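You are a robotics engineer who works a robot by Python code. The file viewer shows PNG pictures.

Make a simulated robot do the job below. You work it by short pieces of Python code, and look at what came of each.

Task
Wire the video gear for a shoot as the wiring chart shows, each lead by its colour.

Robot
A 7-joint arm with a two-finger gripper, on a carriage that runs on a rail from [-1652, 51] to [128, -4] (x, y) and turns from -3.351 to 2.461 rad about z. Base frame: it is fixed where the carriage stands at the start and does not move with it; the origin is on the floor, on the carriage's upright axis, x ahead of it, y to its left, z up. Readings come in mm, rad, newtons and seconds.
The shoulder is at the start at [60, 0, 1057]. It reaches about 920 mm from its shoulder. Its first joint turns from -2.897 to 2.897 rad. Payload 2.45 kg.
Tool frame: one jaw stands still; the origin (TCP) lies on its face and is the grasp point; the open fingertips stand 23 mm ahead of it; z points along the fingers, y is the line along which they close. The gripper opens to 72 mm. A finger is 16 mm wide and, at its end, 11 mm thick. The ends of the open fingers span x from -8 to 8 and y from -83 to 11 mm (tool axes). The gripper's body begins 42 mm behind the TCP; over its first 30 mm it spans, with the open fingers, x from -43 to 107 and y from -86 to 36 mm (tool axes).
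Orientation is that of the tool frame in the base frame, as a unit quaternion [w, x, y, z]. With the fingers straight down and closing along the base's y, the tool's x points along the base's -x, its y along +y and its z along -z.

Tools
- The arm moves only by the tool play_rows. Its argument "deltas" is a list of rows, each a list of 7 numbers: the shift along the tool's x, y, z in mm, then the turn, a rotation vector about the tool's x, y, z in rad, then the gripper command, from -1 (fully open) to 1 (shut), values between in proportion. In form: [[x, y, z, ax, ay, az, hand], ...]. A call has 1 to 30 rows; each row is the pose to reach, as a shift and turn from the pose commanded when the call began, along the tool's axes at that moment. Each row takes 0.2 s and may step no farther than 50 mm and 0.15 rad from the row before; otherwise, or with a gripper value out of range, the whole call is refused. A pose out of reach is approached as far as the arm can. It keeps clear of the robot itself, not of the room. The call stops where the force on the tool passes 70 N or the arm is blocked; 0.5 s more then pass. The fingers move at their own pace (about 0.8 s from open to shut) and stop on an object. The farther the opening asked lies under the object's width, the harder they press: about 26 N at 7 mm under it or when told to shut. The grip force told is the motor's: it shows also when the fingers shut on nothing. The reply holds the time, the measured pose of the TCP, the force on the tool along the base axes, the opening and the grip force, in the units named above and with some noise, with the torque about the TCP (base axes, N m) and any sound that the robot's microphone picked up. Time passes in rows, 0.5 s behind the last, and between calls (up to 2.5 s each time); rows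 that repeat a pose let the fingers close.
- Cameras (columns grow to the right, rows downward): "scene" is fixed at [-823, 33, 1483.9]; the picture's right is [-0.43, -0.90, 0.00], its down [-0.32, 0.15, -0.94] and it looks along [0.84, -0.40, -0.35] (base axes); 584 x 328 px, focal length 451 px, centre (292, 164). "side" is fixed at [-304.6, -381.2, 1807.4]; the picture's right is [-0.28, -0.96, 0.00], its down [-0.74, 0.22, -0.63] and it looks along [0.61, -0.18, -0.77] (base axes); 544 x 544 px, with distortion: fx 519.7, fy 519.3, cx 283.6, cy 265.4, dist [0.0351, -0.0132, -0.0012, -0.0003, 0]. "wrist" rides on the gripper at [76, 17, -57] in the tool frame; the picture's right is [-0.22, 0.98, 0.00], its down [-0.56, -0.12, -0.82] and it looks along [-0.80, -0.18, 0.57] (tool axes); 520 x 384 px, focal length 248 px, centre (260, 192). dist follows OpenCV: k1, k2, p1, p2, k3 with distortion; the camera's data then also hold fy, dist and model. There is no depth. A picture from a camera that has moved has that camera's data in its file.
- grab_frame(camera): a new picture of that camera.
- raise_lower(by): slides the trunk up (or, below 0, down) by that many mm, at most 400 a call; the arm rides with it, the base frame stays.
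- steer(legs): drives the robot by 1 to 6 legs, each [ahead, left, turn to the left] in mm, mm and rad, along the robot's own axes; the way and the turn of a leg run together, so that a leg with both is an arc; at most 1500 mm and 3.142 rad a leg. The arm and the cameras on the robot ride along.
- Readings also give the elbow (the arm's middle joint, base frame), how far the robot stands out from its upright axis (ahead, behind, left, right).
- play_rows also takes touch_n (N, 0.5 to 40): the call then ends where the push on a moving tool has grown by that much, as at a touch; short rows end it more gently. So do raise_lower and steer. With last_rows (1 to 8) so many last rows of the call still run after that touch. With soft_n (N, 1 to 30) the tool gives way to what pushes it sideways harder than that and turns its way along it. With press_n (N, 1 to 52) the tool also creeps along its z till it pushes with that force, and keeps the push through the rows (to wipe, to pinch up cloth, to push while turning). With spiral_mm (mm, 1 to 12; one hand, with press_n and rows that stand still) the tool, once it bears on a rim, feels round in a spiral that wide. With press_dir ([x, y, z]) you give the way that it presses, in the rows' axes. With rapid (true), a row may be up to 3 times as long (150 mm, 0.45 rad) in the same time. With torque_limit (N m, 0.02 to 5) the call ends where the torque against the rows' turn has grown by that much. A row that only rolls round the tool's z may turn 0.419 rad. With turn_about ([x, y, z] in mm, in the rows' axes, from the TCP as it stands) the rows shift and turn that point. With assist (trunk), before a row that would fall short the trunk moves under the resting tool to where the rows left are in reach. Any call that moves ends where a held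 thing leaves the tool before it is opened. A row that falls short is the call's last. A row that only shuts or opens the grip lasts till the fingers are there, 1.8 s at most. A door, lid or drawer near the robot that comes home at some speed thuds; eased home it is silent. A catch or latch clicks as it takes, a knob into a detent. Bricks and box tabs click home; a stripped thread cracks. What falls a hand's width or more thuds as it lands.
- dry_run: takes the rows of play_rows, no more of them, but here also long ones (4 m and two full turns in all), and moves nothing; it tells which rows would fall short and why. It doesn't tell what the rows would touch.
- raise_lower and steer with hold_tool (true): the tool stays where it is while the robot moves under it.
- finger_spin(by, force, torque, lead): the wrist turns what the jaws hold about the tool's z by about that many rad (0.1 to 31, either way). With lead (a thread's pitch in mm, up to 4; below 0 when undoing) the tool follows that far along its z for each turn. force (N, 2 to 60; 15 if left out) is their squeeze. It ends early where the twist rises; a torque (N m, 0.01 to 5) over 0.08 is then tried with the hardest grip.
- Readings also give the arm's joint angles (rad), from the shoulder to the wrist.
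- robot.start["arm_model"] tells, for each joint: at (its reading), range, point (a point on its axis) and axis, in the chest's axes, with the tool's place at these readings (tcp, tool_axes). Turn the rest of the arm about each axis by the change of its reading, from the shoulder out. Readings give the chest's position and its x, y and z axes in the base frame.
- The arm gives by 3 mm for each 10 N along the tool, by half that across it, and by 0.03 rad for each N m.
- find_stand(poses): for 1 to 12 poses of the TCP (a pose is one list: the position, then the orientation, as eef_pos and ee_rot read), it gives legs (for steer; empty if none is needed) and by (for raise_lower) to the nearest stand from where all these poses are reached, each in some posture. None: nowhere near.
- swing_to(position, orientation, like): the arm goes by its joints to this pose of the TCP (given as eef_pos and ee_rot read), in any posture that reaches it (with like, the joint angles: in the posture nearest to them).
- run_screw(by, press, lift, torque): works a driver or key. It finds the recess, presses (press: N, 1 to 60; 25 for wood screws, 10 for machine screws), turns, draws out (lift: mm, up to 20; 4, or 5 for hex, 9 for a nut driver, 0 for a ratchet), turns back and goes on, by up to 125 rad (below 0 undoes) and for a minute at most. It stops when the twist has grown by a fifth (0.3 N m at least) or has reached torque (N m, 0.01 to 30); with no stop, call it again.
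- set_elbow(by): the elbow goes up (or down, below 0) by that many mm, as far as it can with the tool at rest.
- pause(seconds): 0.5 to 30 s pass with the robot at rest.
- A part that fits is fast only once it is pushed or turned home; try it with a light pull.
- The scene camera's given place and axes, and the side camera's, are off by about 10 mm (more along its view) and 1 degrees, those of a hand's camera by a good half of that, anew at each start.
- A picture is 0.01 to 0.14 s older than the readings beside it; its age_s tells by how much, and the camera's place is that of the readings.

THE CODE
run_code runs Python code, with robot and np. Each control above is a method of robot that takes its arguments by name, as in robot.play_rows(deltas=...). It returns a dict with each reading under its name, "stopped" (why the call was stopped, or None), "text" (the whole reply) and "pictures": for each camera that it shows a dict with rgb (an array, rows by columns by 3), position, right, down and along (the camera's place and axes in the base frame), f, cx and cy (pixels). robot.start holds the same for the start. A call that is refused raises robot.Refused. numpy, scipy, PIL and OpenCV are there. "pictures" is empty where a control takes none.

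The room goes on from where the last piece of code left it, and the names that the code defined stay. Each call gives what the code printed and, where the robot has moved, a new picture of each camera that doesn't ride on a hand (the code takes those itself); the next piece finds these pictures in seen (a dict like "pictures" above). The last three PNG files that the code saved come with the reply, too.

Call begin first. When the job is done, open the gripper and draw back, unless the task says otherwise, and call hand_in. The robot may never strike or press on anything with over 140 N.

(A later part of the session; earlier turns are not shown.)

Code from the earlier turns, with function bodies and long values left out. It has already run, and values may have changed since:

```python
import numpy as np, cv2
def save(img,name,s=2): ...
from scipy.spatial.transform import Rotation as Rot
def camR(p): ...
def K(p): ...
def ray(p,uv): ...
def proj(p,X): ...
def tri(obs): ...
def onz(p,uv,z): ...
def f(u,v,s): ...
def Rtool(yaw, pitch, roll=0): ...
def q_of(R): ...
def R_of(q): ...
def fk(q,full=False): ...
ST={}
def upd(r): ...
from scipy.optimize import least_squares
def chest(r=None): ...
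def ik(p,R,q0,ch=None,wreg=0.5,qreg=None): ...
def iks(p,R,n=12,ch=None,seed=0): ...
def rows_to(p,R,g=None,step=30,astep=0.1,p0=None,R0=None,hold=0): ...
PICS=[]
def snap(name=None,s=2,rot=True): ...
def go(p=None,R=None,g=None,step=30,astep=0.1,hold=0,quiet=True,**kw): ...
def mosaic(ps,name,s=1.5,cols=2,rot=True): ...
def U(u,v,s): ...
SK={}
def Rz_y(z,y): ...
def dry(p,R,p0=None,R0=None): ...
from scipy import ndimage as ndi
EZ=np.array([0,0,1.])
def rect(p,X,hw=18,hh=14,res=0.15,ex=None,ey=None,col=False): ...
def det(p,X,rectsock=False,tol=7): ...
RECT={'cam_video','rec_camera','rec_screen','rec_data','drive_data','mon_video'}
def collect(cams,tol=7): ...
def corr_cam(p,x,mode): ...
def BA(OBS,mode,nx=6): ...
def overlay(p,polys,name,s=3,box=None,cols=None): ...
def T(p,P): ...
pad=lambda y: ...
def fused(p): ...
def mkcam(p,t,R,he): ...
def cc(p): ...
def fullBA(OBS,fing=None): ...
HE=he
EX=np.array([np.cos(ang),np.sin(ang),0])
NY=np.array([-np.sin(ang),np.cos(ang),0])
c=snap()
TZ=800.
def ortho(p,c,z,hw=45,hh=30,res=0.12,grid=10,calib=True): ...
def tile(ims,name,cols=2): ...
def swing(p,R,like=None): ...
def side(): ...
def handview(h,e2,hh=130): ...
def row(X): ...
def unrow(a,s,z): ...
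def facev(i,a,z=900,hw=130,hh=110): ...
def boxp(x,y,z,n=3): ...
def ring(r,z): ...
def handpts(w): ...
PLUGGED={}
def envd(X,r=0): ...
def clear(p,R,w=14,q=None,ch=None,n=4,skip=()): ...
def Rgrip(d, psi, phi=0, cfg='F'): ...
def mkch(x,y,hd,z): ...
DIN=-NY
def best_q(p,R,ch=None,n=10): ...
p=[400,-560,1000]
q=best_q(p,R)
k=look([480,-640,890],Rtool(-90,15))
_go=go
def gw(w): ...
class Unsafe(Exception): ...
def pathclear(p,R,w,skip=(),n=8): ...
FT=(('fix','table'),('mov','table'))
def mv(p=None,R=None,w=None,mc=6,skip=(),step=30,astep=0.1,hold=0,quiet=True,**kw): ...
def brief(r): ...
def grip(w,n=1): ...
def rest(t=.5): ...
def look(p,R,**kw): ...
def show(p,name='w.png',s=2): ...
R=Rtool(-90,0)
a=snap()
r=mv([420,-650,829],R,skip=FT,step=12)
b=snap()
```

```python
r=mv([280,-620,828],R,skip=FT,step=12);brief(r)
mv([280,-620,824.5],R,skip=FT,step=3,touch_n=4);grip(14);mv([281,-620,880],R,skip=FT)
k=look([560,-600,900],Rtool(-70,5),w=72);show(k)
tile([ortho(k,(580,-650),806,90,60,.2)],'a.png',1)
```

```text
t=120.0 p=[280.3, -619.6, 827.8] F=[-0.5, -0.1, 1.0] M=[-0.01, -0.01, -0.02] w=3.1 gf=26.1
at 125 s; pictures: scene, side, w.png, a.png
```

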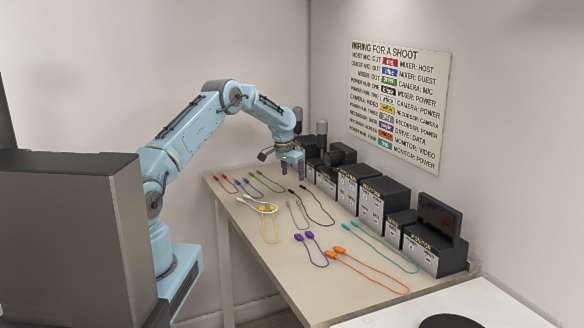

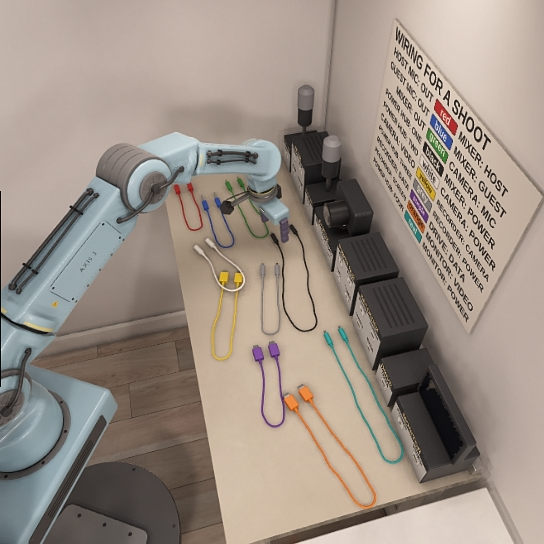

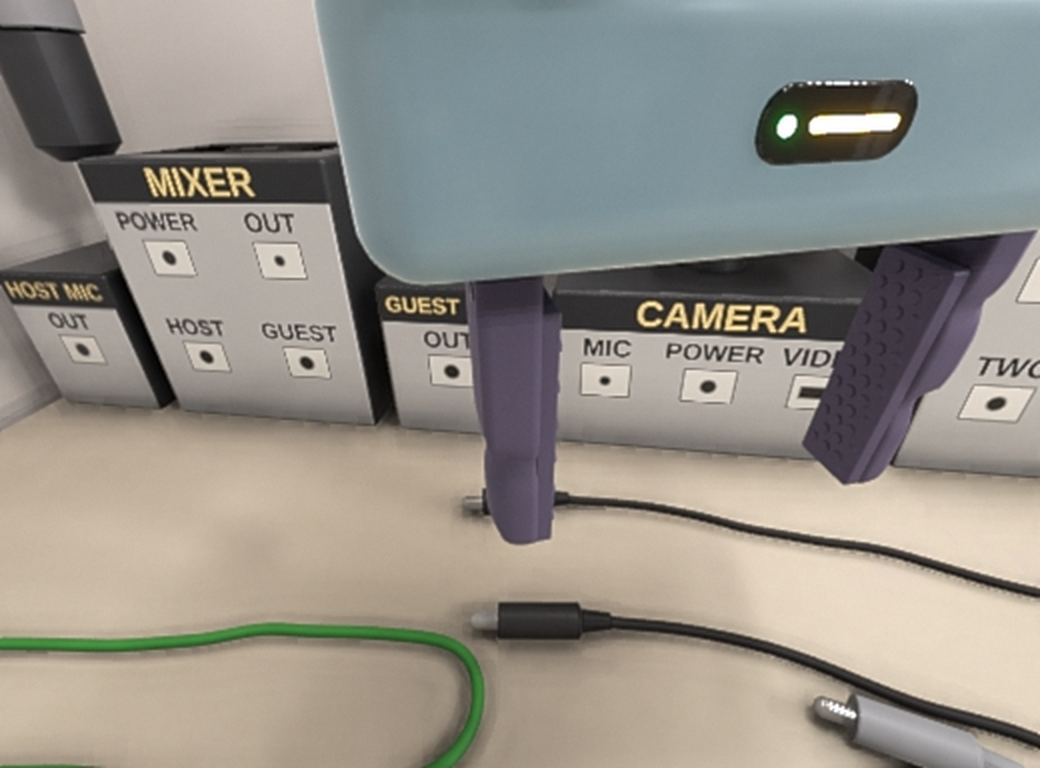

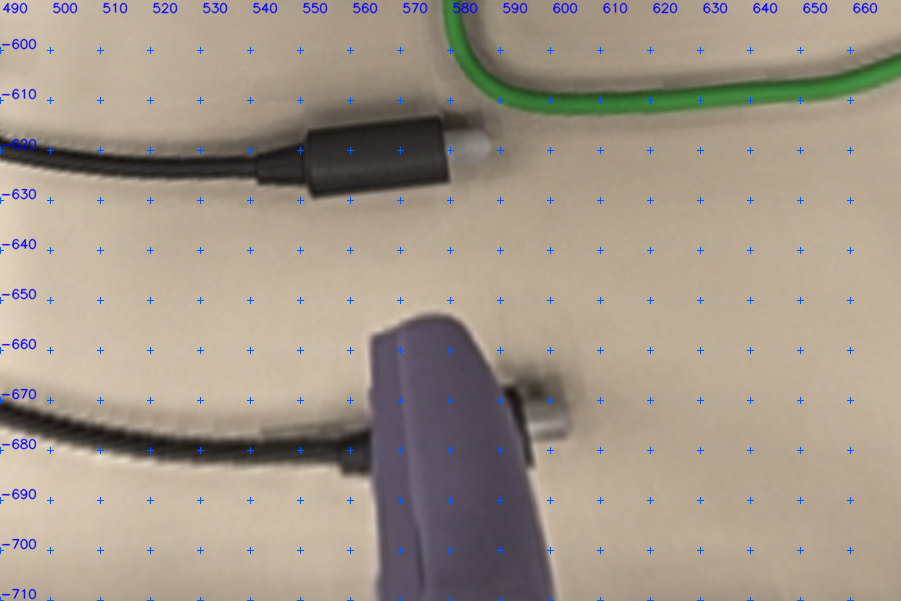

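```python
from scipy.spatial import ConvexHull
# plug frame: origin at the centre of the body's front face, e0 = pointing direction, e1 = left, e2 = up
TYP={'jack':dict(w=14.,h=14.,L=30.,pin=30.,pw=6.35,ph=6.35,rnd=True),'mini':dict(w=12.,h=12.,L=30.,pin=14.,pw=3.5,ph=3.5,rnd=True),
     'dc':dict(w=12.,h=12.,L=28.,pin=9.5,pw=5.5,ph=5.5,rnd=True),'hdmi':dict(w=20.,h=10.,L=28.,pin=9.,pw=14.,ph=4.5,rnd=False),'usb':dict(w=18.,h=9.,L=28.,pin=9.,pw=12.,ph=4.5,rnd=False)}
_t=np.linspace(0,2*np.pi,32,endpoint=False)
def prism(x0,x1,w,h,rnd,c=.6):
    out=[]
    for x,k in((x0,c),(x0+c,0),(x1-c,0),(x1,c)):
        if rnd: out.append(np.c_[np.full(32,x),(w/2-k)*np.cos(_t),(h/2-k)*np.sin(_t)])
        else: out.append(np.array([[x,sa*(w/2-k-u),sb*(h/2-k-v)] for sa in(-1,1) for sb in(-1,1) for u,v in((0,c),(c,0))]))
    return np.vstack(out)
def body(T): return prism(-T['L'],0,T['w'],T['h'],T['rnd'])
def pinv(T): return prism(0,T['pin'],T['pw'],T['ph'],T['rnd'],1.2 if T['rnd'] else .6)
def reliefv(T): return prism(-T['L']-12,-T['L'],8,8,True)
def hullpoly(c,P): uv=proj(c,P);return uv[ConvexHull(uv).vertices]
def inpoly(poly,uv,m): pl=poly.astype(np.float32);return np.array([cv2.pointPolygonTest(pl,(float(a),float(b)),True)>-m for a,b in uv])
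def occl(c):
    w=c.get('w',72);Tt=lambda P:c['tp']+P@c['tR'].T
    return [hullpoly(c,Tt(boxp((-8.7,8.7),(-.3,13.5),(-42,23.3),2))),hullpoly(c,Tt(boxp((-8.7,8.7),(-w-13.5,-w),(-42,23.3),2))),hullpoly(c,Tt(boxp((-22,22),(-77,28),(-60,-42),2)))]
def edges(c,V,o,Rp,excl,rng,sp=1.5):
    P=o+V@Rp.T;uv=proj(c,P);hv=ConvexHull(uv).vertices;A=hv;B=np.roll(hv,-1)
    Ls=np.linalg.norm(uv[B]-uv[A],axis=1);cs=np.r_[0,np.cumsum(Ls)];ss=np.arange(0,cs[-1],sp);j=np.searchsorted(cs,ss,'right')-1;t=((ss-cs[j])/Ls[j])[:,None]
    M=V[A[j]]*(1-t)+V[B[j]]*t;u=proj(c,o+M@Rp.T);tg=(uv[B[j]]-uv[A[j]])/Ls[j][:,None];nr=np.c_[tg[:,1],-tg[:,0]]
    ok=(u[:,0]>3)&(u[:,0]<516)&(u[:,1]>3)&(u[:,1]<380)
    for pl in excl: ok&=~inpoly(pl,u,2.)
    M,u,nr,tg=M[ok],u[ok],nr[ok],tg[ok]
    if len(M)==0: return None
    k=np.arange(-rng-1,rng+1.01,.25);im=c['rgb'].astype(np.float32);pr=0
    for dt in(-.7,0,.7):
        S=(u[:,None]+nr[:,None]*k[None,:,None]+tg[:,None]*dt).astype(np.float32);pr=pr+cv2.remap(im,S[...,0],S[...,1],cv2.INTER_CUBIC,borderMode=cv2.BORDER_REPLICATE)/3
    g=np.linalg.norm(ndi.gaussian_filter1d(pr,1.5,axis=1,order=1),axis=2)*4;gw_=g*np.exp(-.5*(k/(rng*.9))**2);gw_[:,:3]=0;gw_[:,-3:]=0
    i=gw_.argmax(1);n=np.arange(len(i))
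    for _ in range(3): i=np.clip(i+np.argmax(np.c_[g[n,np.clip(i-1,0,None)],g[n,i],g[n,np.clip(i+1,None,len(k)-1)]],1)-1,1,len(k)-2)
    a,b,d=g[n,i-1],g[n,i],g[n,i+1];off=k[i]+.25*np.clip(.5*(a-d)/np.minimum(a-2*b+d,-1e-6),-1,1)
    return M,u+nr*off[:,None],nr,np.clip(b/25,0,1)*(np.abs(off)<rng)
def fitplug(cams,T,pose,x0,prior=None,rngs=(4,3,2,1.5,1.5),usepin=False,verbose=True,Tf=None):
    x=np.array(x0,float)
    for rng in rngs:
        o,Rp=pose(x);Tc=Tf(x) if Tf else T;E=[]
        for c in cams:
            ex=occl(c);W=lambda V:hullpoly(c,o+V@Rp.T)
            e=edges(c,body(Tc),o,Rp,ex+[W(reliefv(Tc))],rng)
            if e: E.append((c,)+e+(1.,))
            if usepin:
                e=edges(c,pinv(Tc),o,Rp,ex+[W(body(Tc))],min(rng,2))
                if e: E.append((c,)+e+(.6,))
        def res(v):
            o,Rp=pose(v);sc=1
            if Tf: Tn=Tf(v);sc=np.array([Tn['L']/Tc['L'],Tn['w']/Tc['w'],Tn['h']/Tc['h']])
            out=[((np.atleast_2d(proj(c,o+(M*sc)@Rp.T))-u)*nr).sum(1)*wt*k/.5 for c,M,u,nr,wt,k in E]
            if prior is not None: out.append(2*(v-np.array(x0))/np.array(prior))
            return np.concatenate(out)
        s=least_squares(res,x,loss='cauchy',f_scale=1.5);x=s.x
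    if verbose: print('fit',x,'n',len(s.fun),'med px',round(float(np.median(np.abs(s.fun)))*.5,2))
    return x
def tablepose(T): return lambda x:(np.array([x[0],x[1],TZ+T['h']/2+(x[3] if len(x)>3 else 0)]),Rot.from_euler('ZYX',[x[2],x[4] if len(x)>4 else 0,x[5] if len(x)>5 else 0],degrees=True).as_matrix())
def drawplug(c,T,o,Rp,size=500,pad=45,extra=()):
    ctr=proj(c,o+Rp[:,0]*(T['pin']-T['L'])/2);dist=(camR(c)@(o-c['position']))[2];hw=max(pad*c['f']/dist,25);s=size/(2*hw)
    Mx=np.array([[-s,0,size/2+s*ctr[0]],[0,-s,size/2+s*ctr[1]]]);im=cv2.warpAffine(c['rgb'],Mx,(size,size),flags=cv2.INTER_CUBIC)
    for V,col in((body(T),(0,255,0)),(pinv(T),(0,255,255))):
        pl=hullpoly(c,o+V@Rp.T)@Mx[:,:2].T+Mx[:,2];cv2.polylines(im,[np.round(pl*16).astype(np.int32)],True,col,1,cv2.LINE_AA,4)
    for P in extra:
        pl=np.atleast_2d(proj(c,P))@Mx[:,:2].T+Mx[:,2];cv2.polylines(im,[np.round(pl*16).astype(np.int32)],True,(255,0,255),1,cv2.LINE_AA,4)
    return im
_snap=snap
def snap(name=None,s=2):
    p=_snap(name,s);p['w']=ST['r']['gripper_width'];return p
ims=[]
for ids,x0 in [((29,28),(834.5,-411.5,2)),((29,28),(835.5,-446.5,2)),((31,27),(751,-511,2))]:
    cams=[cc(PICS[i]) for i in ids];T0=TYP['jack']
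    Tf=lambda x:dict(T0,w=x[3],h=x[3],L=x[4]);pose=lambda x:(np.array([x[0],x[1],TZ+x[3]/2]),Rot.from_euler('z',x[2],degrees=True).as_matrix())
    x=fitplug(cams,T0,pose,list(x0)+[14,30],Tf=Tf)
    ims+=[drawplug(c,Tf(x),*pose(x)) for c in cams]
tile(ims,'a.png',3)
```

```text
fit [ 833.099 -411.15     2.633   13.213   27.859] n 163 med px 0.11
fit [ 834.381 -446.622    2.792   13.473   27.439] n 131 med px 0.16
fit [ 749.406 -510.634    2.657   13.757   27.964] n 164 med px 0.13
at 125 s; pictures: a.png
```

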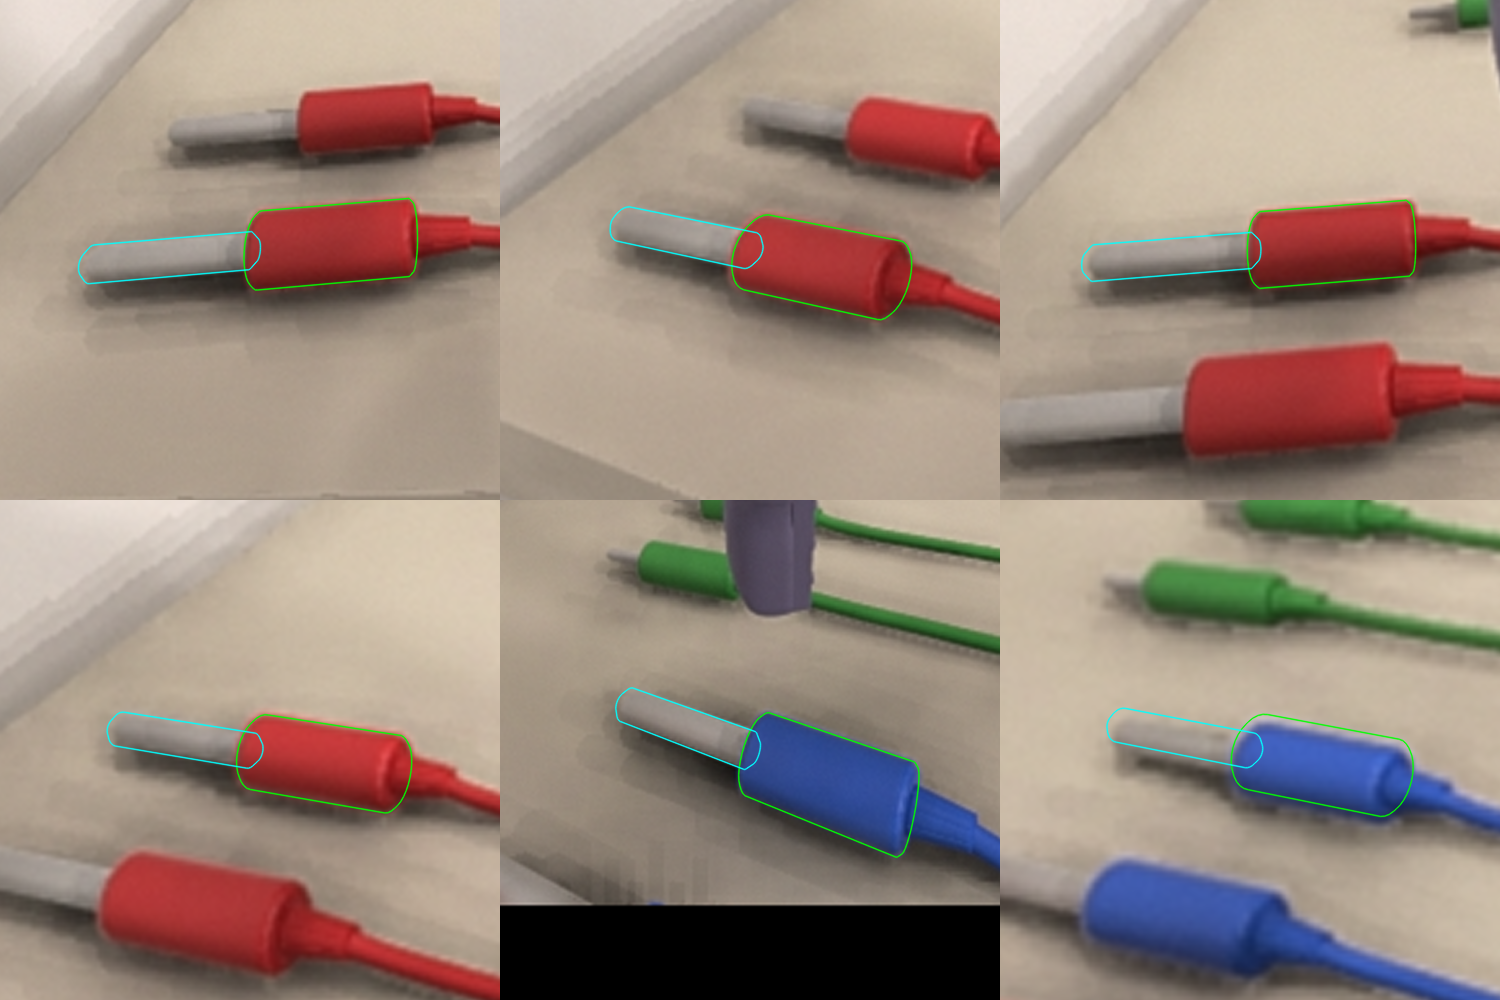

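```python
TYP['jack'].update(w=13.5,h=13.5,L=28.,pin=30.)
def gripgeom(T,psi,cfg,c=.7):
    # point (tool frame) where the plug's axis crosses the fingertip edge / pad, plug resting on the table
    th=np.radians(90-psi);hgt=T['h']/2-c;sg=1 if cfg=='F' else -1
    u=hgt/max(np.sin(th),1e-6)
    if u<=16: return np.array([sg*(-8+u),-T['w']/2,23.])
    return np.array([sg*8,-T['w']/2,23-(hgt-16*np.sin(th))/np.cos(th)])
def pickpose(T,x,psi,cfg,ov,gap=1.5,c=.7):
    d=np.array([np.cos(np.radians(x[2])),np.sin(np.radians(x[2])),0]);R=Rgrip(d,psi,0,cfg);G=gripgeom(T,psi,cfg,c)
    P=np.array([x[0],x[1],TZ+T['h']/2])+d*(ov-T['L'])
    return P-R@(G+[0,-gap,0]),R
T=TYP['jack'];xb=[749.4,-510.6,2.66]
p,R=pickpose(T,xb,45,'F',8);print(p,gripgeom(T,45,'F'),clear(p,R,20,skip=FT))
for q in iks(p,R,14): print(q)
G=gripgeom(T,45,'F')
for phi in (0,20,40):
    R2=Rgrip(DIN,45,phi);p2=SK['guest_out']+NY*20-R2@G;print(phi,clear(p2,R2));
    for q in iks(p2,R2,14): print(q)
print(ST['r']['joint angles'])
```

```text
[ 713.166 -520.542  822.62 ] [ 0.556 -6.75  23.   ] [(24.0, 'palm', 'table'), (25.4, 'motor', 'table'), (54.4, 'flange', 'table'), (100.0, 'wrist', 'table')]
[-0.01   1.28  -0.572  1.203 -1.084 -1.131 -1.701]
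[0.396 1.216 0.245 1.203 0.878 0.568 1.12 ]
[ 0.79   1.609  1.316  1.203  2.11  -0.662 -0.264]
0 [(1.7, 'cam', 'dev'), (14.7, 'fix', 'dev'), (14.7, 'mov', 'dev'), (33.8, 'fix', 'table')]
[-0.112  1.621 -1.424  0.872 -1.698 -0.783  0.592]
[ 0.431  1.32   0.431  0.871  1.92  -0.901  1.824]
[ 0.186  1.296 -0.228  0.872 -0.856  0.594 -1.936]
20 [(1.7, 'cam', 'dev'), (14.7, 'fix', 'dev'), (14.7, 'mov', 'dev'), (28.1, 'fix', 'table')]
[-0.055  1.397 -0.922  1.093 -1.494 -0.351 -0.03 ]
[-0.013  1.349 -0.794  1.093  1.359  0.262  2.982]
[ 0.471  1.233  0.312  1.093  1.555 -0.492  2.298]
[ 0.196  1.229 -0.283  1.093 -1.015  0.126 -1.267]
40 [(1.7, 'cam', 'dev'), (14.7, 'fix', 'dev'), (14.7, 'mov', 'dev'), (23.9, 'fix', 'table')]
[ 0.61   1.253  0.455  1.222 -2.686  0.449 -0.161]
[ 0.856  1.488  1.082  1.222  0.857 -0.747  2.59 ]
[ 0.042  1.319 -0.69   1.222 -0.465 -0.46  -0.953]
[ 0.204  1.231 -0.342  1.221  2.758  0.346  1.395]
[0.297, 1.066, -0.141, 1.065, -0.173, 1.094, -0.096]
at 125 s; pictures: none, as the robot has not moved
```

```python
mv([520,-450,1050],ST['R'],w=20)
ph=np.array([560,-450,1060.])
q,e=ik(ph,R,[0.1,0.9,-0.3,1.5,-1.2,-1.1,-1.7]);print(q,e)
swing(ph,R,q);print(ST['r']['joint angles'])
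mv(p+[0,0,60],R);k=look(p+[0,0,25],R);print(ST['r']['joint angles'],ST['r']['elbow']);show(k)
c=cc(k);x=fitplug([c],T,tablepose(T),xb,usepin=True)
tile([drawplug(c,T,*tablepose(T)(x),size=700)],'a.png',1)
```

```text
[ 0.065  0.561 -0.489  1.835 -1.476 -1.117 -1.746] 0.0006135894909282107
Traceback (most recent call last):
  File "code31", line 5, in <module>
    swing(ph,R,q);print(ST['r']['joint angles'])
    ~~~~~^^^^^^^^
  File "code22", line 4, in swing
    r=upd(robot.swing_to(position=[float(a) for a in p],orientation=q_of(R),**kw))
          ~~~~~~~~~~~~~~^^^^^^^^^^^^^^^^^^^^^^^^^^^^^^^^^^^^^^^^^^^^^^^^^^^^^^^^^
Refused: it found no way there; nothing moved
at 127 s; pictures: scene, side
```

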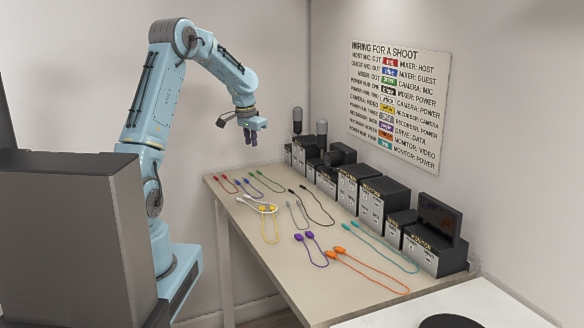

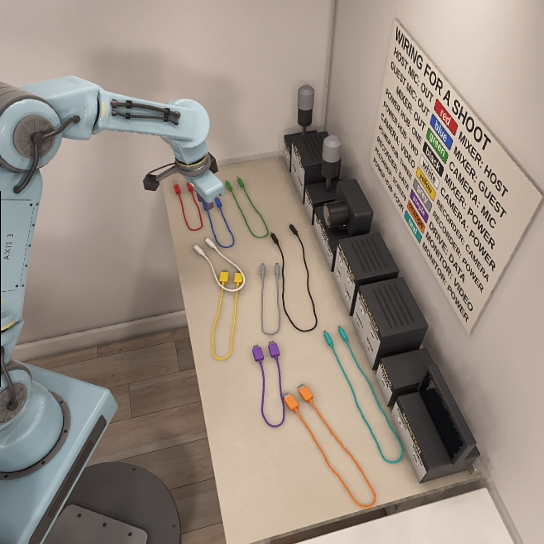

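```python
def curq(): return np.array(ST['r']['joint angles'],float)
def fkw(q,ch=None): c,C=ch or chest();a,b=fk(q);return c+C@a,C@b
def jmove(q,n=None,mc=25):
    q0=curq();q=np.array(q,float);w=ST['r']['gripper_width']
    worst=min(clear(*fkw(q0+(q-q0)*t),w,q0+(q-q0)*t,n=1)[0] for t in np.linspace(0,1,21)[1:])
    if worst[0]<mc: raise Unsafe(str(worst))
    n=n or int(np.ceil(np.abs(q-q0).max()/.8))
    for i in range(1,n+1):
        qi=q0+(q-q0)*i/n;r=swing(*fkw(qi),qi)
        if r['stopped']: break
    print('jmove',worst,curq())
print(curq());jmove(q,3)
mv(p+[0,0,60],R);k=look(p+[0,0,25],R);print(ST['r']['joint angles'],ST['r']['elbow']);show(k)
c=cc(k);x=fitplug([c],T,tablepose(T),xb,usepin=True)
tile([drawplug(c,T,*tablepose(T)(x),size=700)],'a.png',1)
```

```text
[ 0.14   0.531 -0.18   1.663 -0.195  1.019  0.014]
jmove (123.8, 'mov', 'dev') [ 0.08   0.555 -0.466  1.831 -1.494 -1.105 -1.738]
[0.094, 1.185, -0.346, 1.229, -1.319, -0.97, -1.749] [465.2, -295.0, 1176.6]
fit [ 749.864 -510.943    2.491] n 145 med px 0.21
at 137 s; pictures: scene, side, w.png, a.png
```

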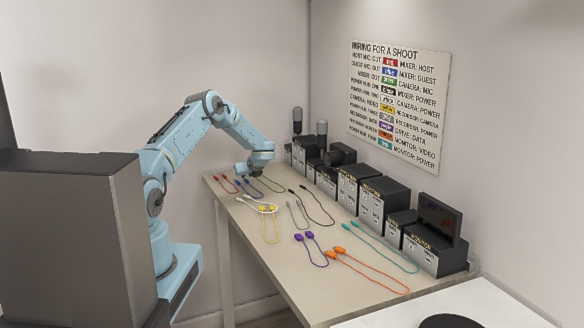

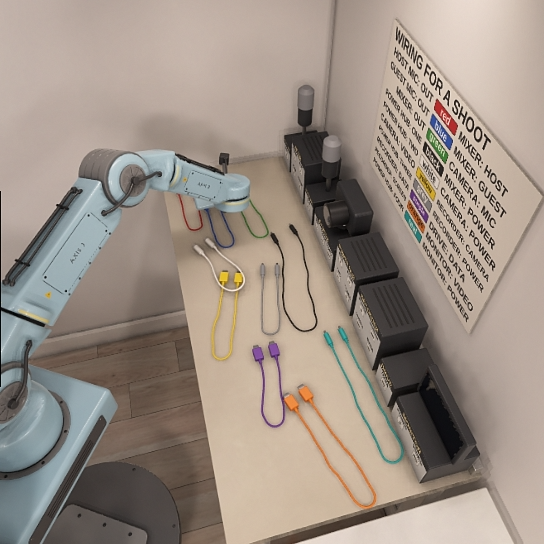

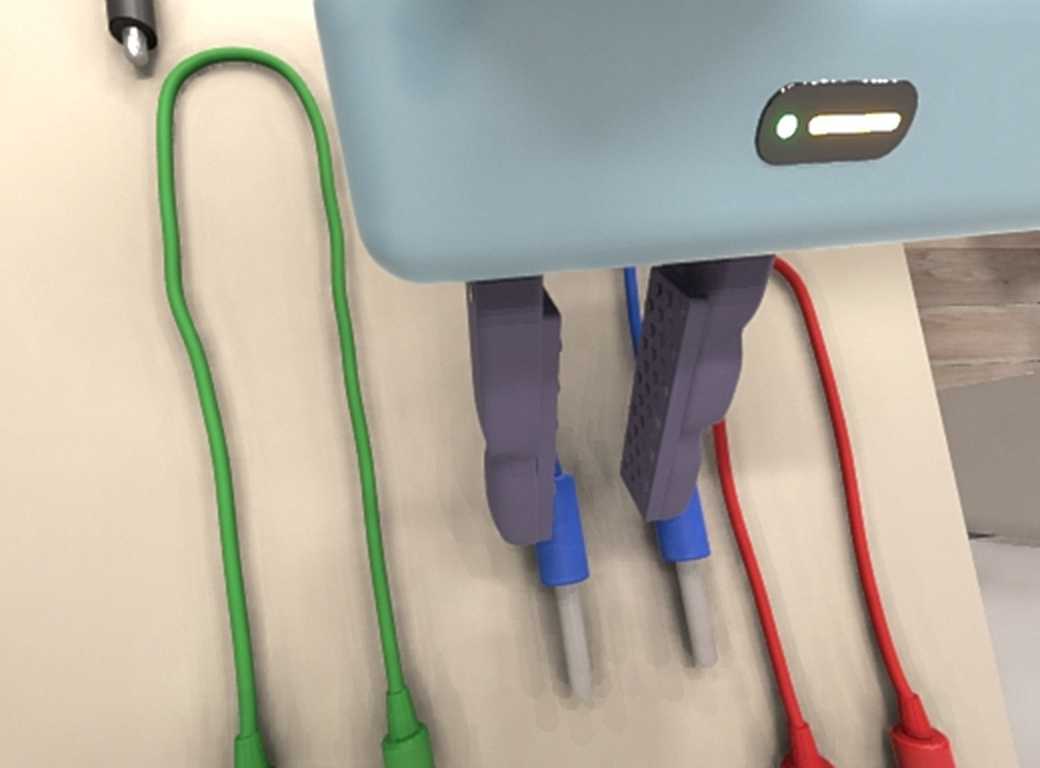

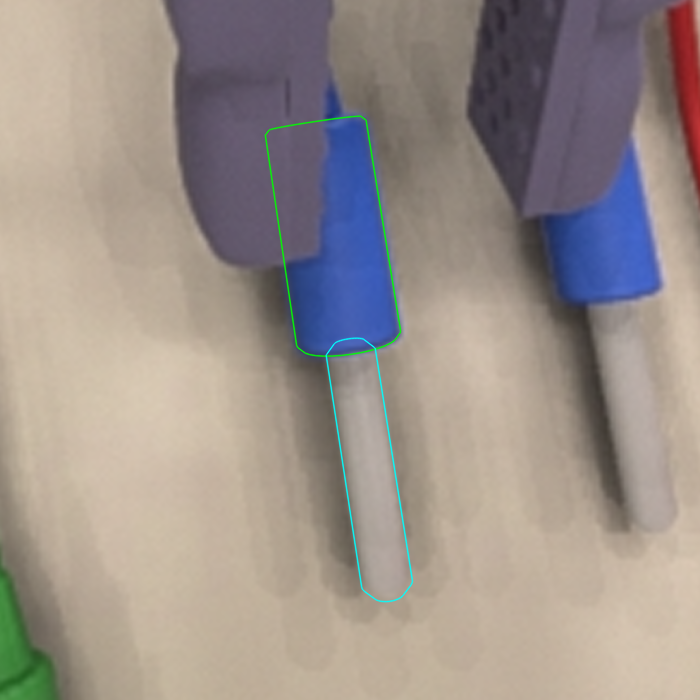

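```python
def now():
    k=snap();c=cc(k);return c
def fine(p,R,tol=.5,n=3,**kw):
    for i in range(n):
        c=now();e=np.array(p)-c['tp'];ea=Rot.from_matrix(R@c['tR'].T).as_rotvec()
        if np.linalg.norm(e)<tol and np.linalg.norm(ea)<.005: break
        mv(ST['p']+e,Rot.from_rotvec(ea).as_matrix()@ST['R'],**kw)
    return c
def handpose(T,cfg,c):
    # x = [ox, oz, psi, dy, yaw, roll] in the tool frame
    def ps(x):
        a=np.radians(x[2]);sg=1 if cfg=='F' else -1;d=np.array([sg*np.sin(a),0,np.cos(a)]);lf=np.array([0,-sg,0.])
        Rp=np.array([d,lf,np.cross(d,lf)]).T@Rot.from_euler('zx',[x[4],x[5] if len(x)>5 else 0],degrees=True).as_matrix()
        o=np.array([x[0],-T['w']/2+x[3],x[1]])
        return (o,Rp) if c is None else (c['tp']+c['tR']@o,c['tR']@Rp)
    return ps
def inhand0(T,psi,cfg,ov,c=.7):
    G=gripgeom(T,psi,cfg,c);sg=1 if cfg=='F' else -1;o=G+np.array([sg*np.sin(np.radians(psi)),0,np.cos(np.radians(psi))])*(T['L']-ov)
    return np.array([o[0],o[2],psi,0,0])
def down_grip(T,x,psi,cfg,ov,gap=1.5,wg=0):
    p,R=pickpose(T,x,psi,cfg,ov,gap)
    mv(p+[0,0,16],R,skip=FT);c=fine(p+[0,0,16],R,skip=FT)
    r=mv(ST['p']+[0,0,-19],skip=FT,step=2,touch_n=2.5);c=now();print('touch',c['tp']-p,r['stopped'] is not None,r['ft_force'])
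    if c['tp'][2]-p[2]>2.5: print('EARLY TOUCH');return False,c
    mv(ST['p']+[0,0,.6],skip=FT);c0=now();r=grip(wg);brief(r);return True,c0
ok,c0=down_grip(T,x,45,'F',8)
c1=now();mv(ST['p']+[0,0,30],skip=FT,step=8);c2=now()
h0=inhand0(T,45,'F',8);print(h0);ims=[]
for c in (c1,c2):
    h=fitplug([c],T,handpose(T,'F',c),h0,prior=[2,2,5,1,2],usepin=True);ims.append(drawplug(c,T,*handpose(T,'F',c)(h),size=700))
tile(ims,'a.png');show(c2)
```

```text
t=141.8 p=[714.6, -521.8, 822.5] F=[-0.3, 0.1, -0.5] M=[0.0, 0.01, 0.02] w=19.9 gf=0.1 stopped in row 10: the force on the tool changed by as much as was asked; the commanded pose now lies on the row's line, as far along as the tool got
touch [-0.258 -0.232 -0.776] True [-0.3, 0.1, -0.5]
t=142.8 p=[714.9, -521.3, 822.7] F=[0.7, -0.5, 0.1] M=[-0.01, 0.0, -0.02] w=12.6 gf=26.7 mean force: [0.1, 0.08, 0.31]
[14.698 37.142 45.     0.     0.   ]
fit [15.433 35.642 43.935  0.857  0.372] n 165 med px 0.17
fit [15.604 35.47  44.507  0.951  0.383] n 166 med px 0.07
at 144 s; pictures: scene, side, a.png, w.png
```

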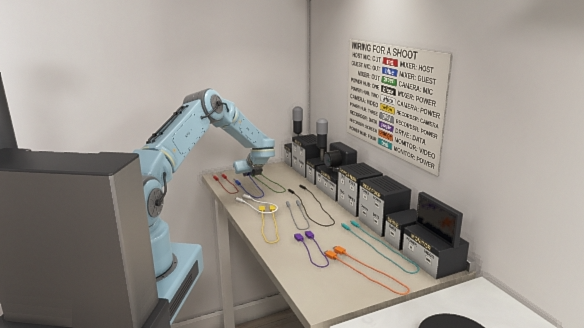

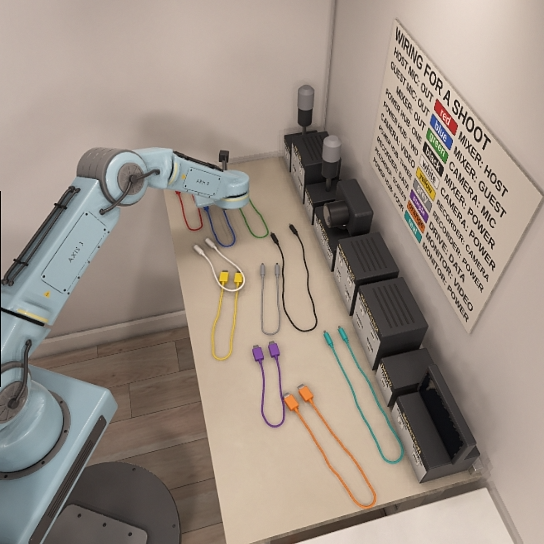

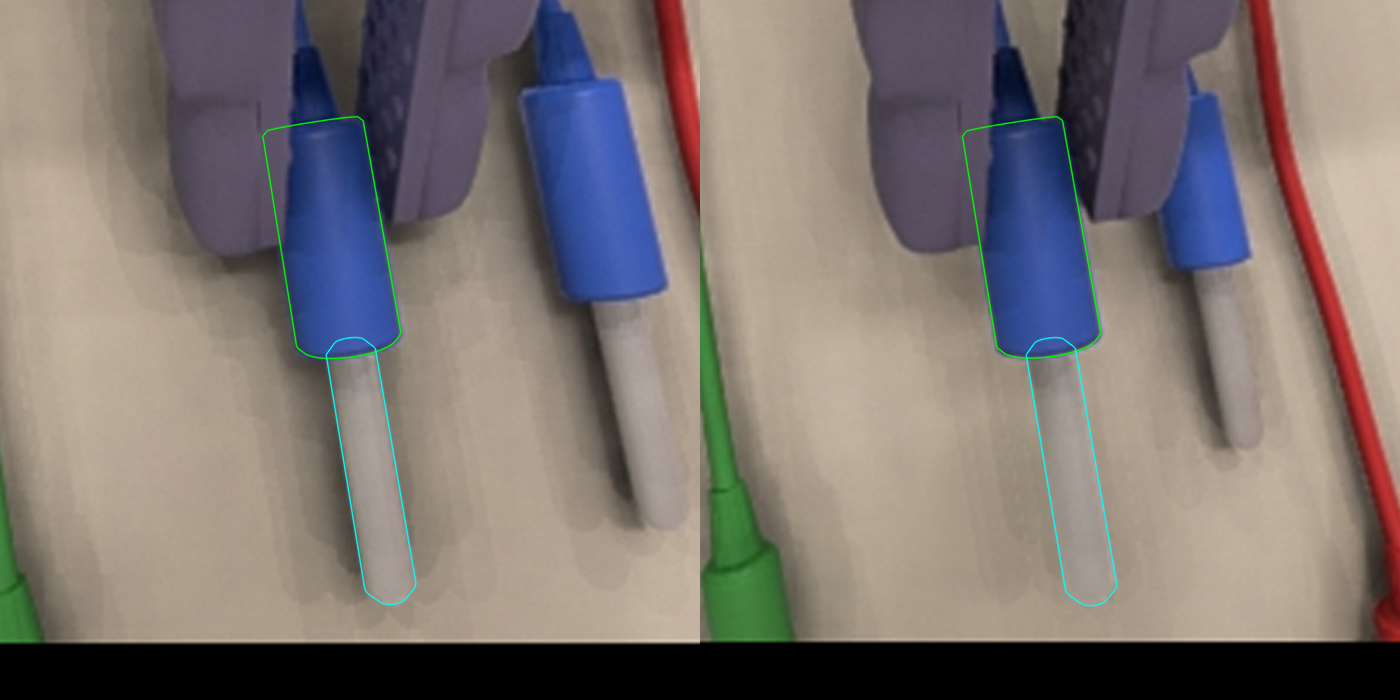

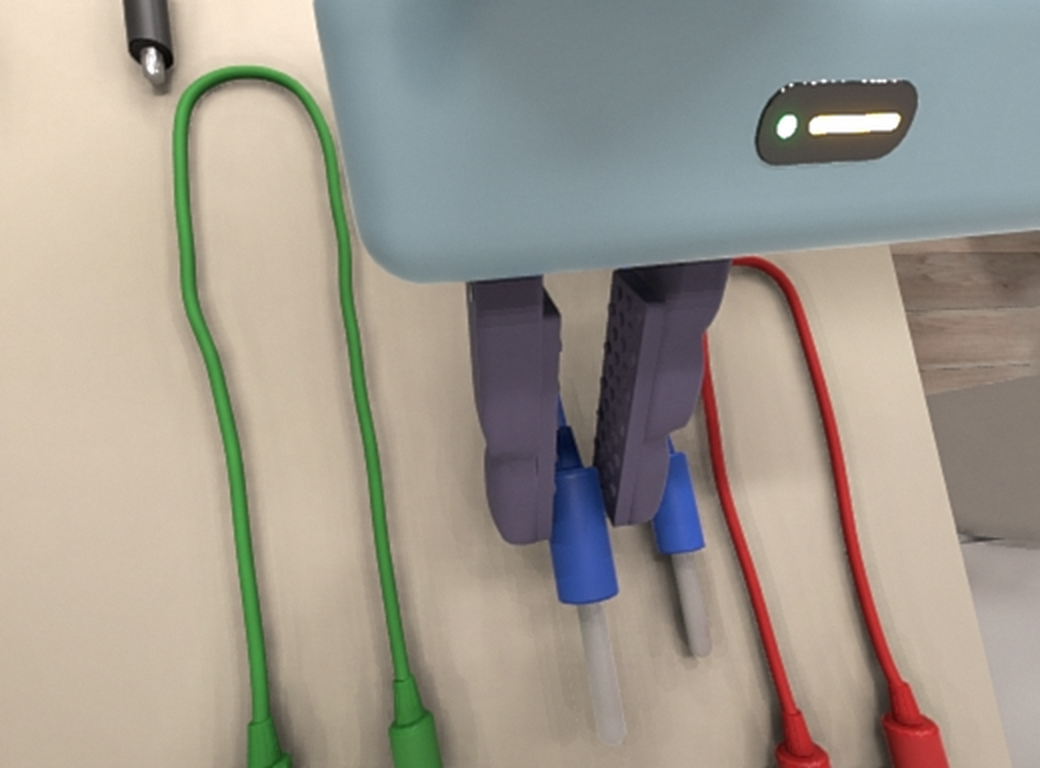

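```python
def hp2(T,cfg,psi,o0,c=None):
    # x = [along, left, up, pitch, yaw, (roll)] about a nominal in-hand pose
    a=np.radians(psi);sg=1 if cfg=='F' else -1;d=np.array([sg*np.sin(a),0,np.cos(a)]);lf=np.array([0,-sg,0.]);R0=np.array([d,lf,np.cross(d,lf)]).T
    piv=np.array([T['L']*.7,0,0])
    def ps(x):
        Rp=R0@Rot.from_euler('yzx',[x[3],x[4],x[5] if len(x)>5 else 0],degrees=True).as_matrix();o=o0+R0@(np.array(x[:3])-piv)+Rp@piv
        return (o,Rp) if c is None else (c['tp']+c['tR']@o,c['tR']@Rp)
    return ps
H={}
def sethand(T,cfg,psi,ov,c=.6):
    h=inhand0(T,psi,cfg,ov,c);H.update(T=T,cfg=cfg,psi=psi,o0=np.array([h[0],-T['w']/2+.45,h[1]]),x=np.zeros(5));H['o'],H['R']=hp2(T,cfg,psi,H['o0'])(H['x'])
def measure(c,prior=(2,1,.15,.5,1.5),usepin=True,upd_=True,size=600,rngs=(4,3,2,1.5,1.5)):
    ps=hp2(H['T'],H['cfg'],H['psi'],H['o0'],c);x=fitplug([c],H['T'],ps,H['x'],prior=prior,usepin=usepin,rngs=rngs)
    if upd_: H['x']=x;H['o'],H['R']=hp2(H['T'],H['cfg'],H['psi'],H['o0'])(x)
    return drawplug(c,H['T'],*ps(x),size=size)
sethand(T,'F',45,8);im=measure(c2);print(H['o'])
def inspose(k,s,phi,da=0,dz=0):
    Rw=Rot.from_rotvec(DIN*np.radians(phi)).as_matrix()@np.array([DIN,np.cross(EZ,DIN),EZ]).T
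    R=Rw@H['R'].T;return SK[k]+NY*s+EX*da+EZ*dz-R@H['o'],R
def where(k,c):
    o=c['tp']+c['tR']@H['o'];d=(c['tR']@H['R'])[:,0];tip=o+d*H['T']['pin'];f_=lambda X:row(X)-row(SK[k])
    print(k,'front(a,s,z)',f_(o),'tip',f_(tip),'tilt deg',np.degrees([d@EX,d[2]]));return f_(o),f_(tip)
p,R=inspose('guest_out',42,40);print(p,R[:,2],clear(p,R),dry(p,R))
mv(ST['p']+[-20,-20,40]);pm,Rm=inspose('guest_out',80,40,10,40);mv(pm,Rm,step=20);print(curq())
mv(p,R,step=15);c=fine(p,R,tol=.4);where('guest_out',c);print(curq());brief(ST['r'])
im2=measure(c,upd_=False);show(c);tile([im,im2],'a.png')
```

```text
fit [-0.106 -0.157  0.032 -0.169  0.186] n 165 med px 0.1
[14.828 -6.206 37.004]
[ 607.971 -653.561  848.08 ] [ 0.432 -0.719 -0.545] [(24.2, 'fix', 'table'), (40.2, 'motor', 'table'), (40.2, 'mov', 'table'), (41.1, 'palm', 'table')] True
[ 0.042  1.07  -0.398  1.52   0.005 -0.442 -1.665]
guest_out front(a,s,z) [ 0.572 41.332 -0.002] tip [ 0.614 11.332  0.009] tilt deg [0.08  0.023]
[ 0.133  1.176 -0.363  1.388 -0.054 -0.438 -1.644]
t=151.7 p=[607.9, -655.6, 848.3] F=[0.2, -0.7, 0.0] M=[-0.02, -0.02, 0.02] w=12.6 gf=26.2
fit [-0.096 -0.138  0.044  0.239  0.731] n 164 med px 0.21
at 152 s; pictures: scene, side, w.png, a.png
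```

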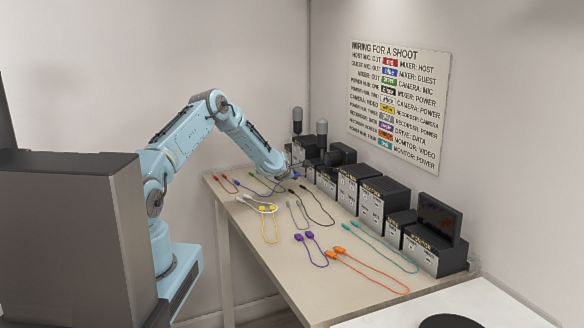

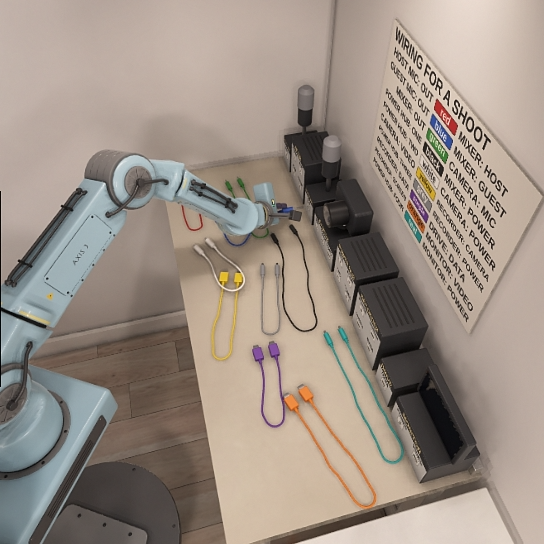

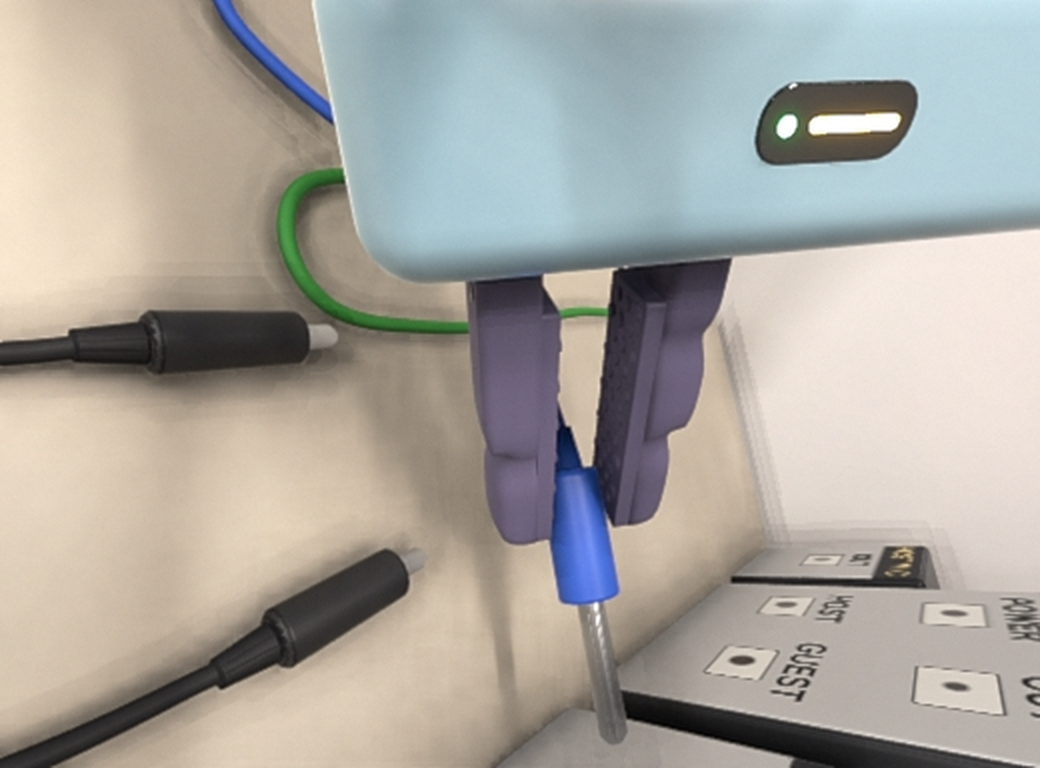

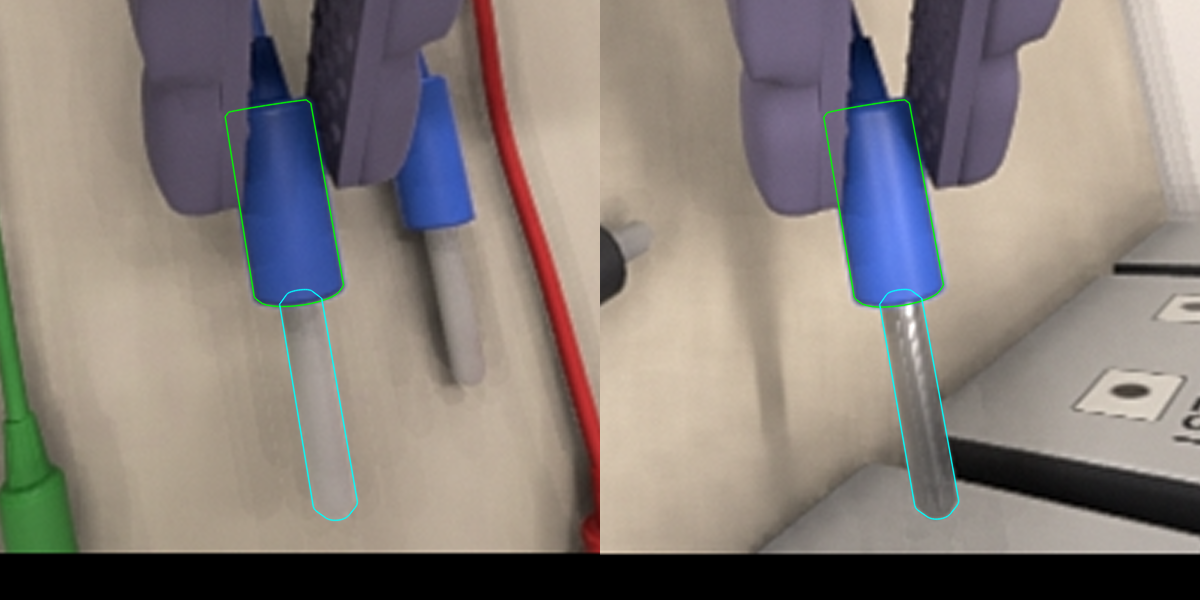

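```python
def localize(c,verbose=False):
    obs=[]
    for k,X in SK.items():
        if k in PLUGGED: continue
        v=c['position']-X
        if v@NY/np.linalg.norm(v)<.25: continue
        d=det(c,X,k in RECT,3)
        if d is not None: obs.append((k,X,d[0]))
    if not obs: return c
    X=np.array([o[1] for o in obs]);UV=np.array([o[2] for o in obs])
    mk=lambda v:mkcam(c,c['tp']+v[:3],Rot.from_rotvec(v[3:]*1e-3).as_matrix()@c['tR'],HE)
    s=least_squares(lambda v:np.r_[((np.atleast_2d(proj(mk(v),X))-UV)/.25).ravel(),v/[.45,.45,.45,.8,.8,.8]],np.zeros(6),loss='soft_l1',f_scale=2)
    if verbose: print('loc',[o[0] for o in obs],s.x,np.abs(s.fun[:-6]).max()*.25)
    return mk(s.x)
def now(v=False): return localize(cc(snap()),v)
c=now(True);fr,tip=where('guest_out',c)
mv(ST['p']-EX*tip[0]-EZ*tip[2]+DIN*(tip[1]-4));c=now(True);fr,tip=where('guest_out',c)
r=mv(ST['p']-EX*tip[0]-EZ*tip[2]);r=mv(ST['p']+DIN*14,step=1,touch_n=4);brief(r)
c=now(True);where('guest_out',c);im2=measure(c,upd_=False,usepin=False);show(c)
```

```text
guest_out front(a,s,z) [ 0.933 41.266 -0.717] tip [ 0.954 11.266 -0.818] tilt deg [ 0.04  -0.194]
loc ['mix_power', 'mix_out', 'mix_host', 'mix_guest'] [-0.098 -0.01   0.063  0.02   0.168  0.191] 0.17318306039246067
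guest_out front(a,s,z) [-0.072 36.141  0.076] tip [-0.01   6.142 -0.027] tilt deg [ 0.119 -0.197]
t=155.3 p=[607.0, -670.5, 848.6] F=[0.4, 0.6, -0.9] M=[0.04, 0.0, 0.01] w=12.6 gf=26.0 stopped in row 11: the force on the tool changed by as much as was asked; the commanded pose now lies on the row's line, as far along as the tool got
t=155.3 p=[607.0, -670.5, 848.6] F=[0.4, 0.6, -0.9] M=[0.04, 0.0, 0.01] w=12.6 gf=26.0 stopped in row 11: the force on the tool changed by as much as was asked; the commanded pose now lies on the row's line, as far along as the tool got
guest_out front(a,s,z) [ 0.266 26.57  -0.24 ] tip [ 0.414 -3.429 -0.455] tilt deg [ 0.282 -0.411]
fit [-0.041 -0.035  0.064 -0.287 -0.011] n 64 med px 0.26
at 155 s; pictures: scene, side, w.png
```

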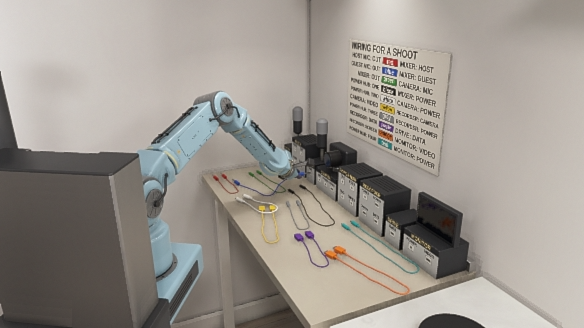

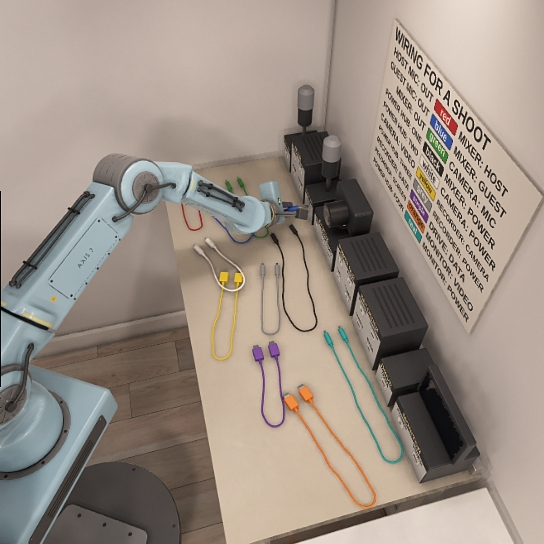

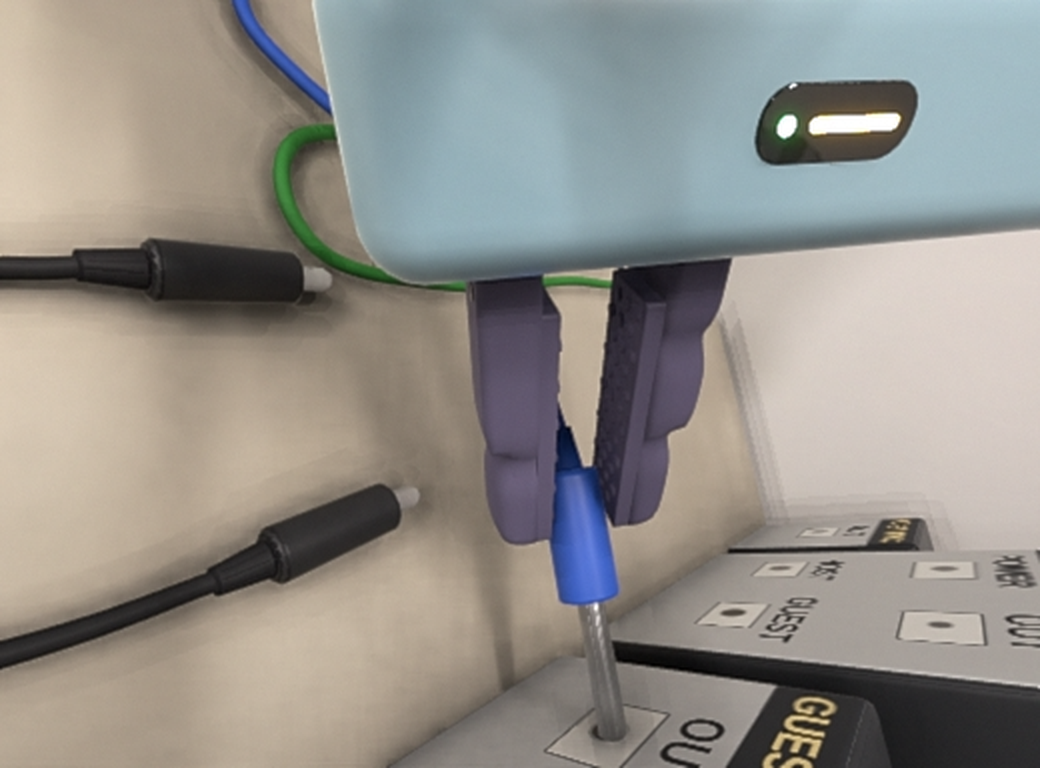

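```python
def Frow(r):
    t=[l for l in r['text'].split('\n') if l.startswith('mean force')]
    F=np.array(eval(t[0].split(':')[1])) if t else np.array(r['ft_force']);return np.array([F@EX,F@NY,F[2]])
def front(k,c=None):
    t,R=(ST['p'],ST['R']) if c is None else (c['tp'],c['tR']);return row(t+R@H['o'])-row(SK[k])
def sounds(r):
    known=('time_s','eef_pos','ee_rot','ft_force','moment','gripper_width','gripper_force','joint angles','elbow','trunk travel','robot x','stands out','chest','joints allow','mean force')
    return [l for l in r['text'].split('\n') if not l.startswith(known)]
def rel(d,n=1,hold=0,**kw):
    v=ST['R'].T@np.array(d,float);rows=[[*map(float,v*(i+1)/n),0,0,0,ST['g']] for i in range(n)];rows+=[rows[-1]]*hold
    return upd(robot.play_rows(deltas=rows,**kw))
for i in range(9):
    r=rel(DIN*1,1,2);F=Frow(r);print(front('guest_out'),F,r['gripper_width'],sounds(r))
    if np.linalg.norm(F)>10: break
c=now(True);where('guest_out',c);im2=measure(c,upd_=False,usepin=False);show(c)
```

```text
[-0.742 25.103  0.133] [ 1.34   2.632 -1.25 ] 12.6 []
[-1.666 26.277 -0.271] [ 1.518  3.688 -1.5  ] 12.6 []
[-1.712 26.152 -0.15 ] [ 1.35   4.253 -1.72 ] 12.6 []
[-0.189 21.324  1.567] [ 1.485  0.526 -1.43 ] 12.6 []
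[-1.985 21.169  1.367] [ 1.266  0.489 -0.69 ] 12.6 []
[-1.207 19.37   1.001] [ 1.199  0.377 -0.34 ] 12.6 []
[-0.716 19.685  0.401] [ 1.088  0.093 -0.63 ] 12.6 []
[-0.973 18.277  1.301] [1.427 0.764 0.11 ] 12.6 []
[-0.988 17.813  1.253] [1.02  1.652 0.42 ] 12.6 []
loc ['mix_out'] [ 0.161  0.616 -0.033 -0.068  0.033  0.18 ] 0.08262958650338703
guest_out front(a,s,z) [ 0.263 19.233  0.367] tip [  0.252 -10.767   0.396] tilt deg [-0.021  0.056]
fit [-0.12  -0.219  0.057 -0.235 -0.181] n 65 med px 0.16
at 162 s; pictures: scene, side, w.png
```

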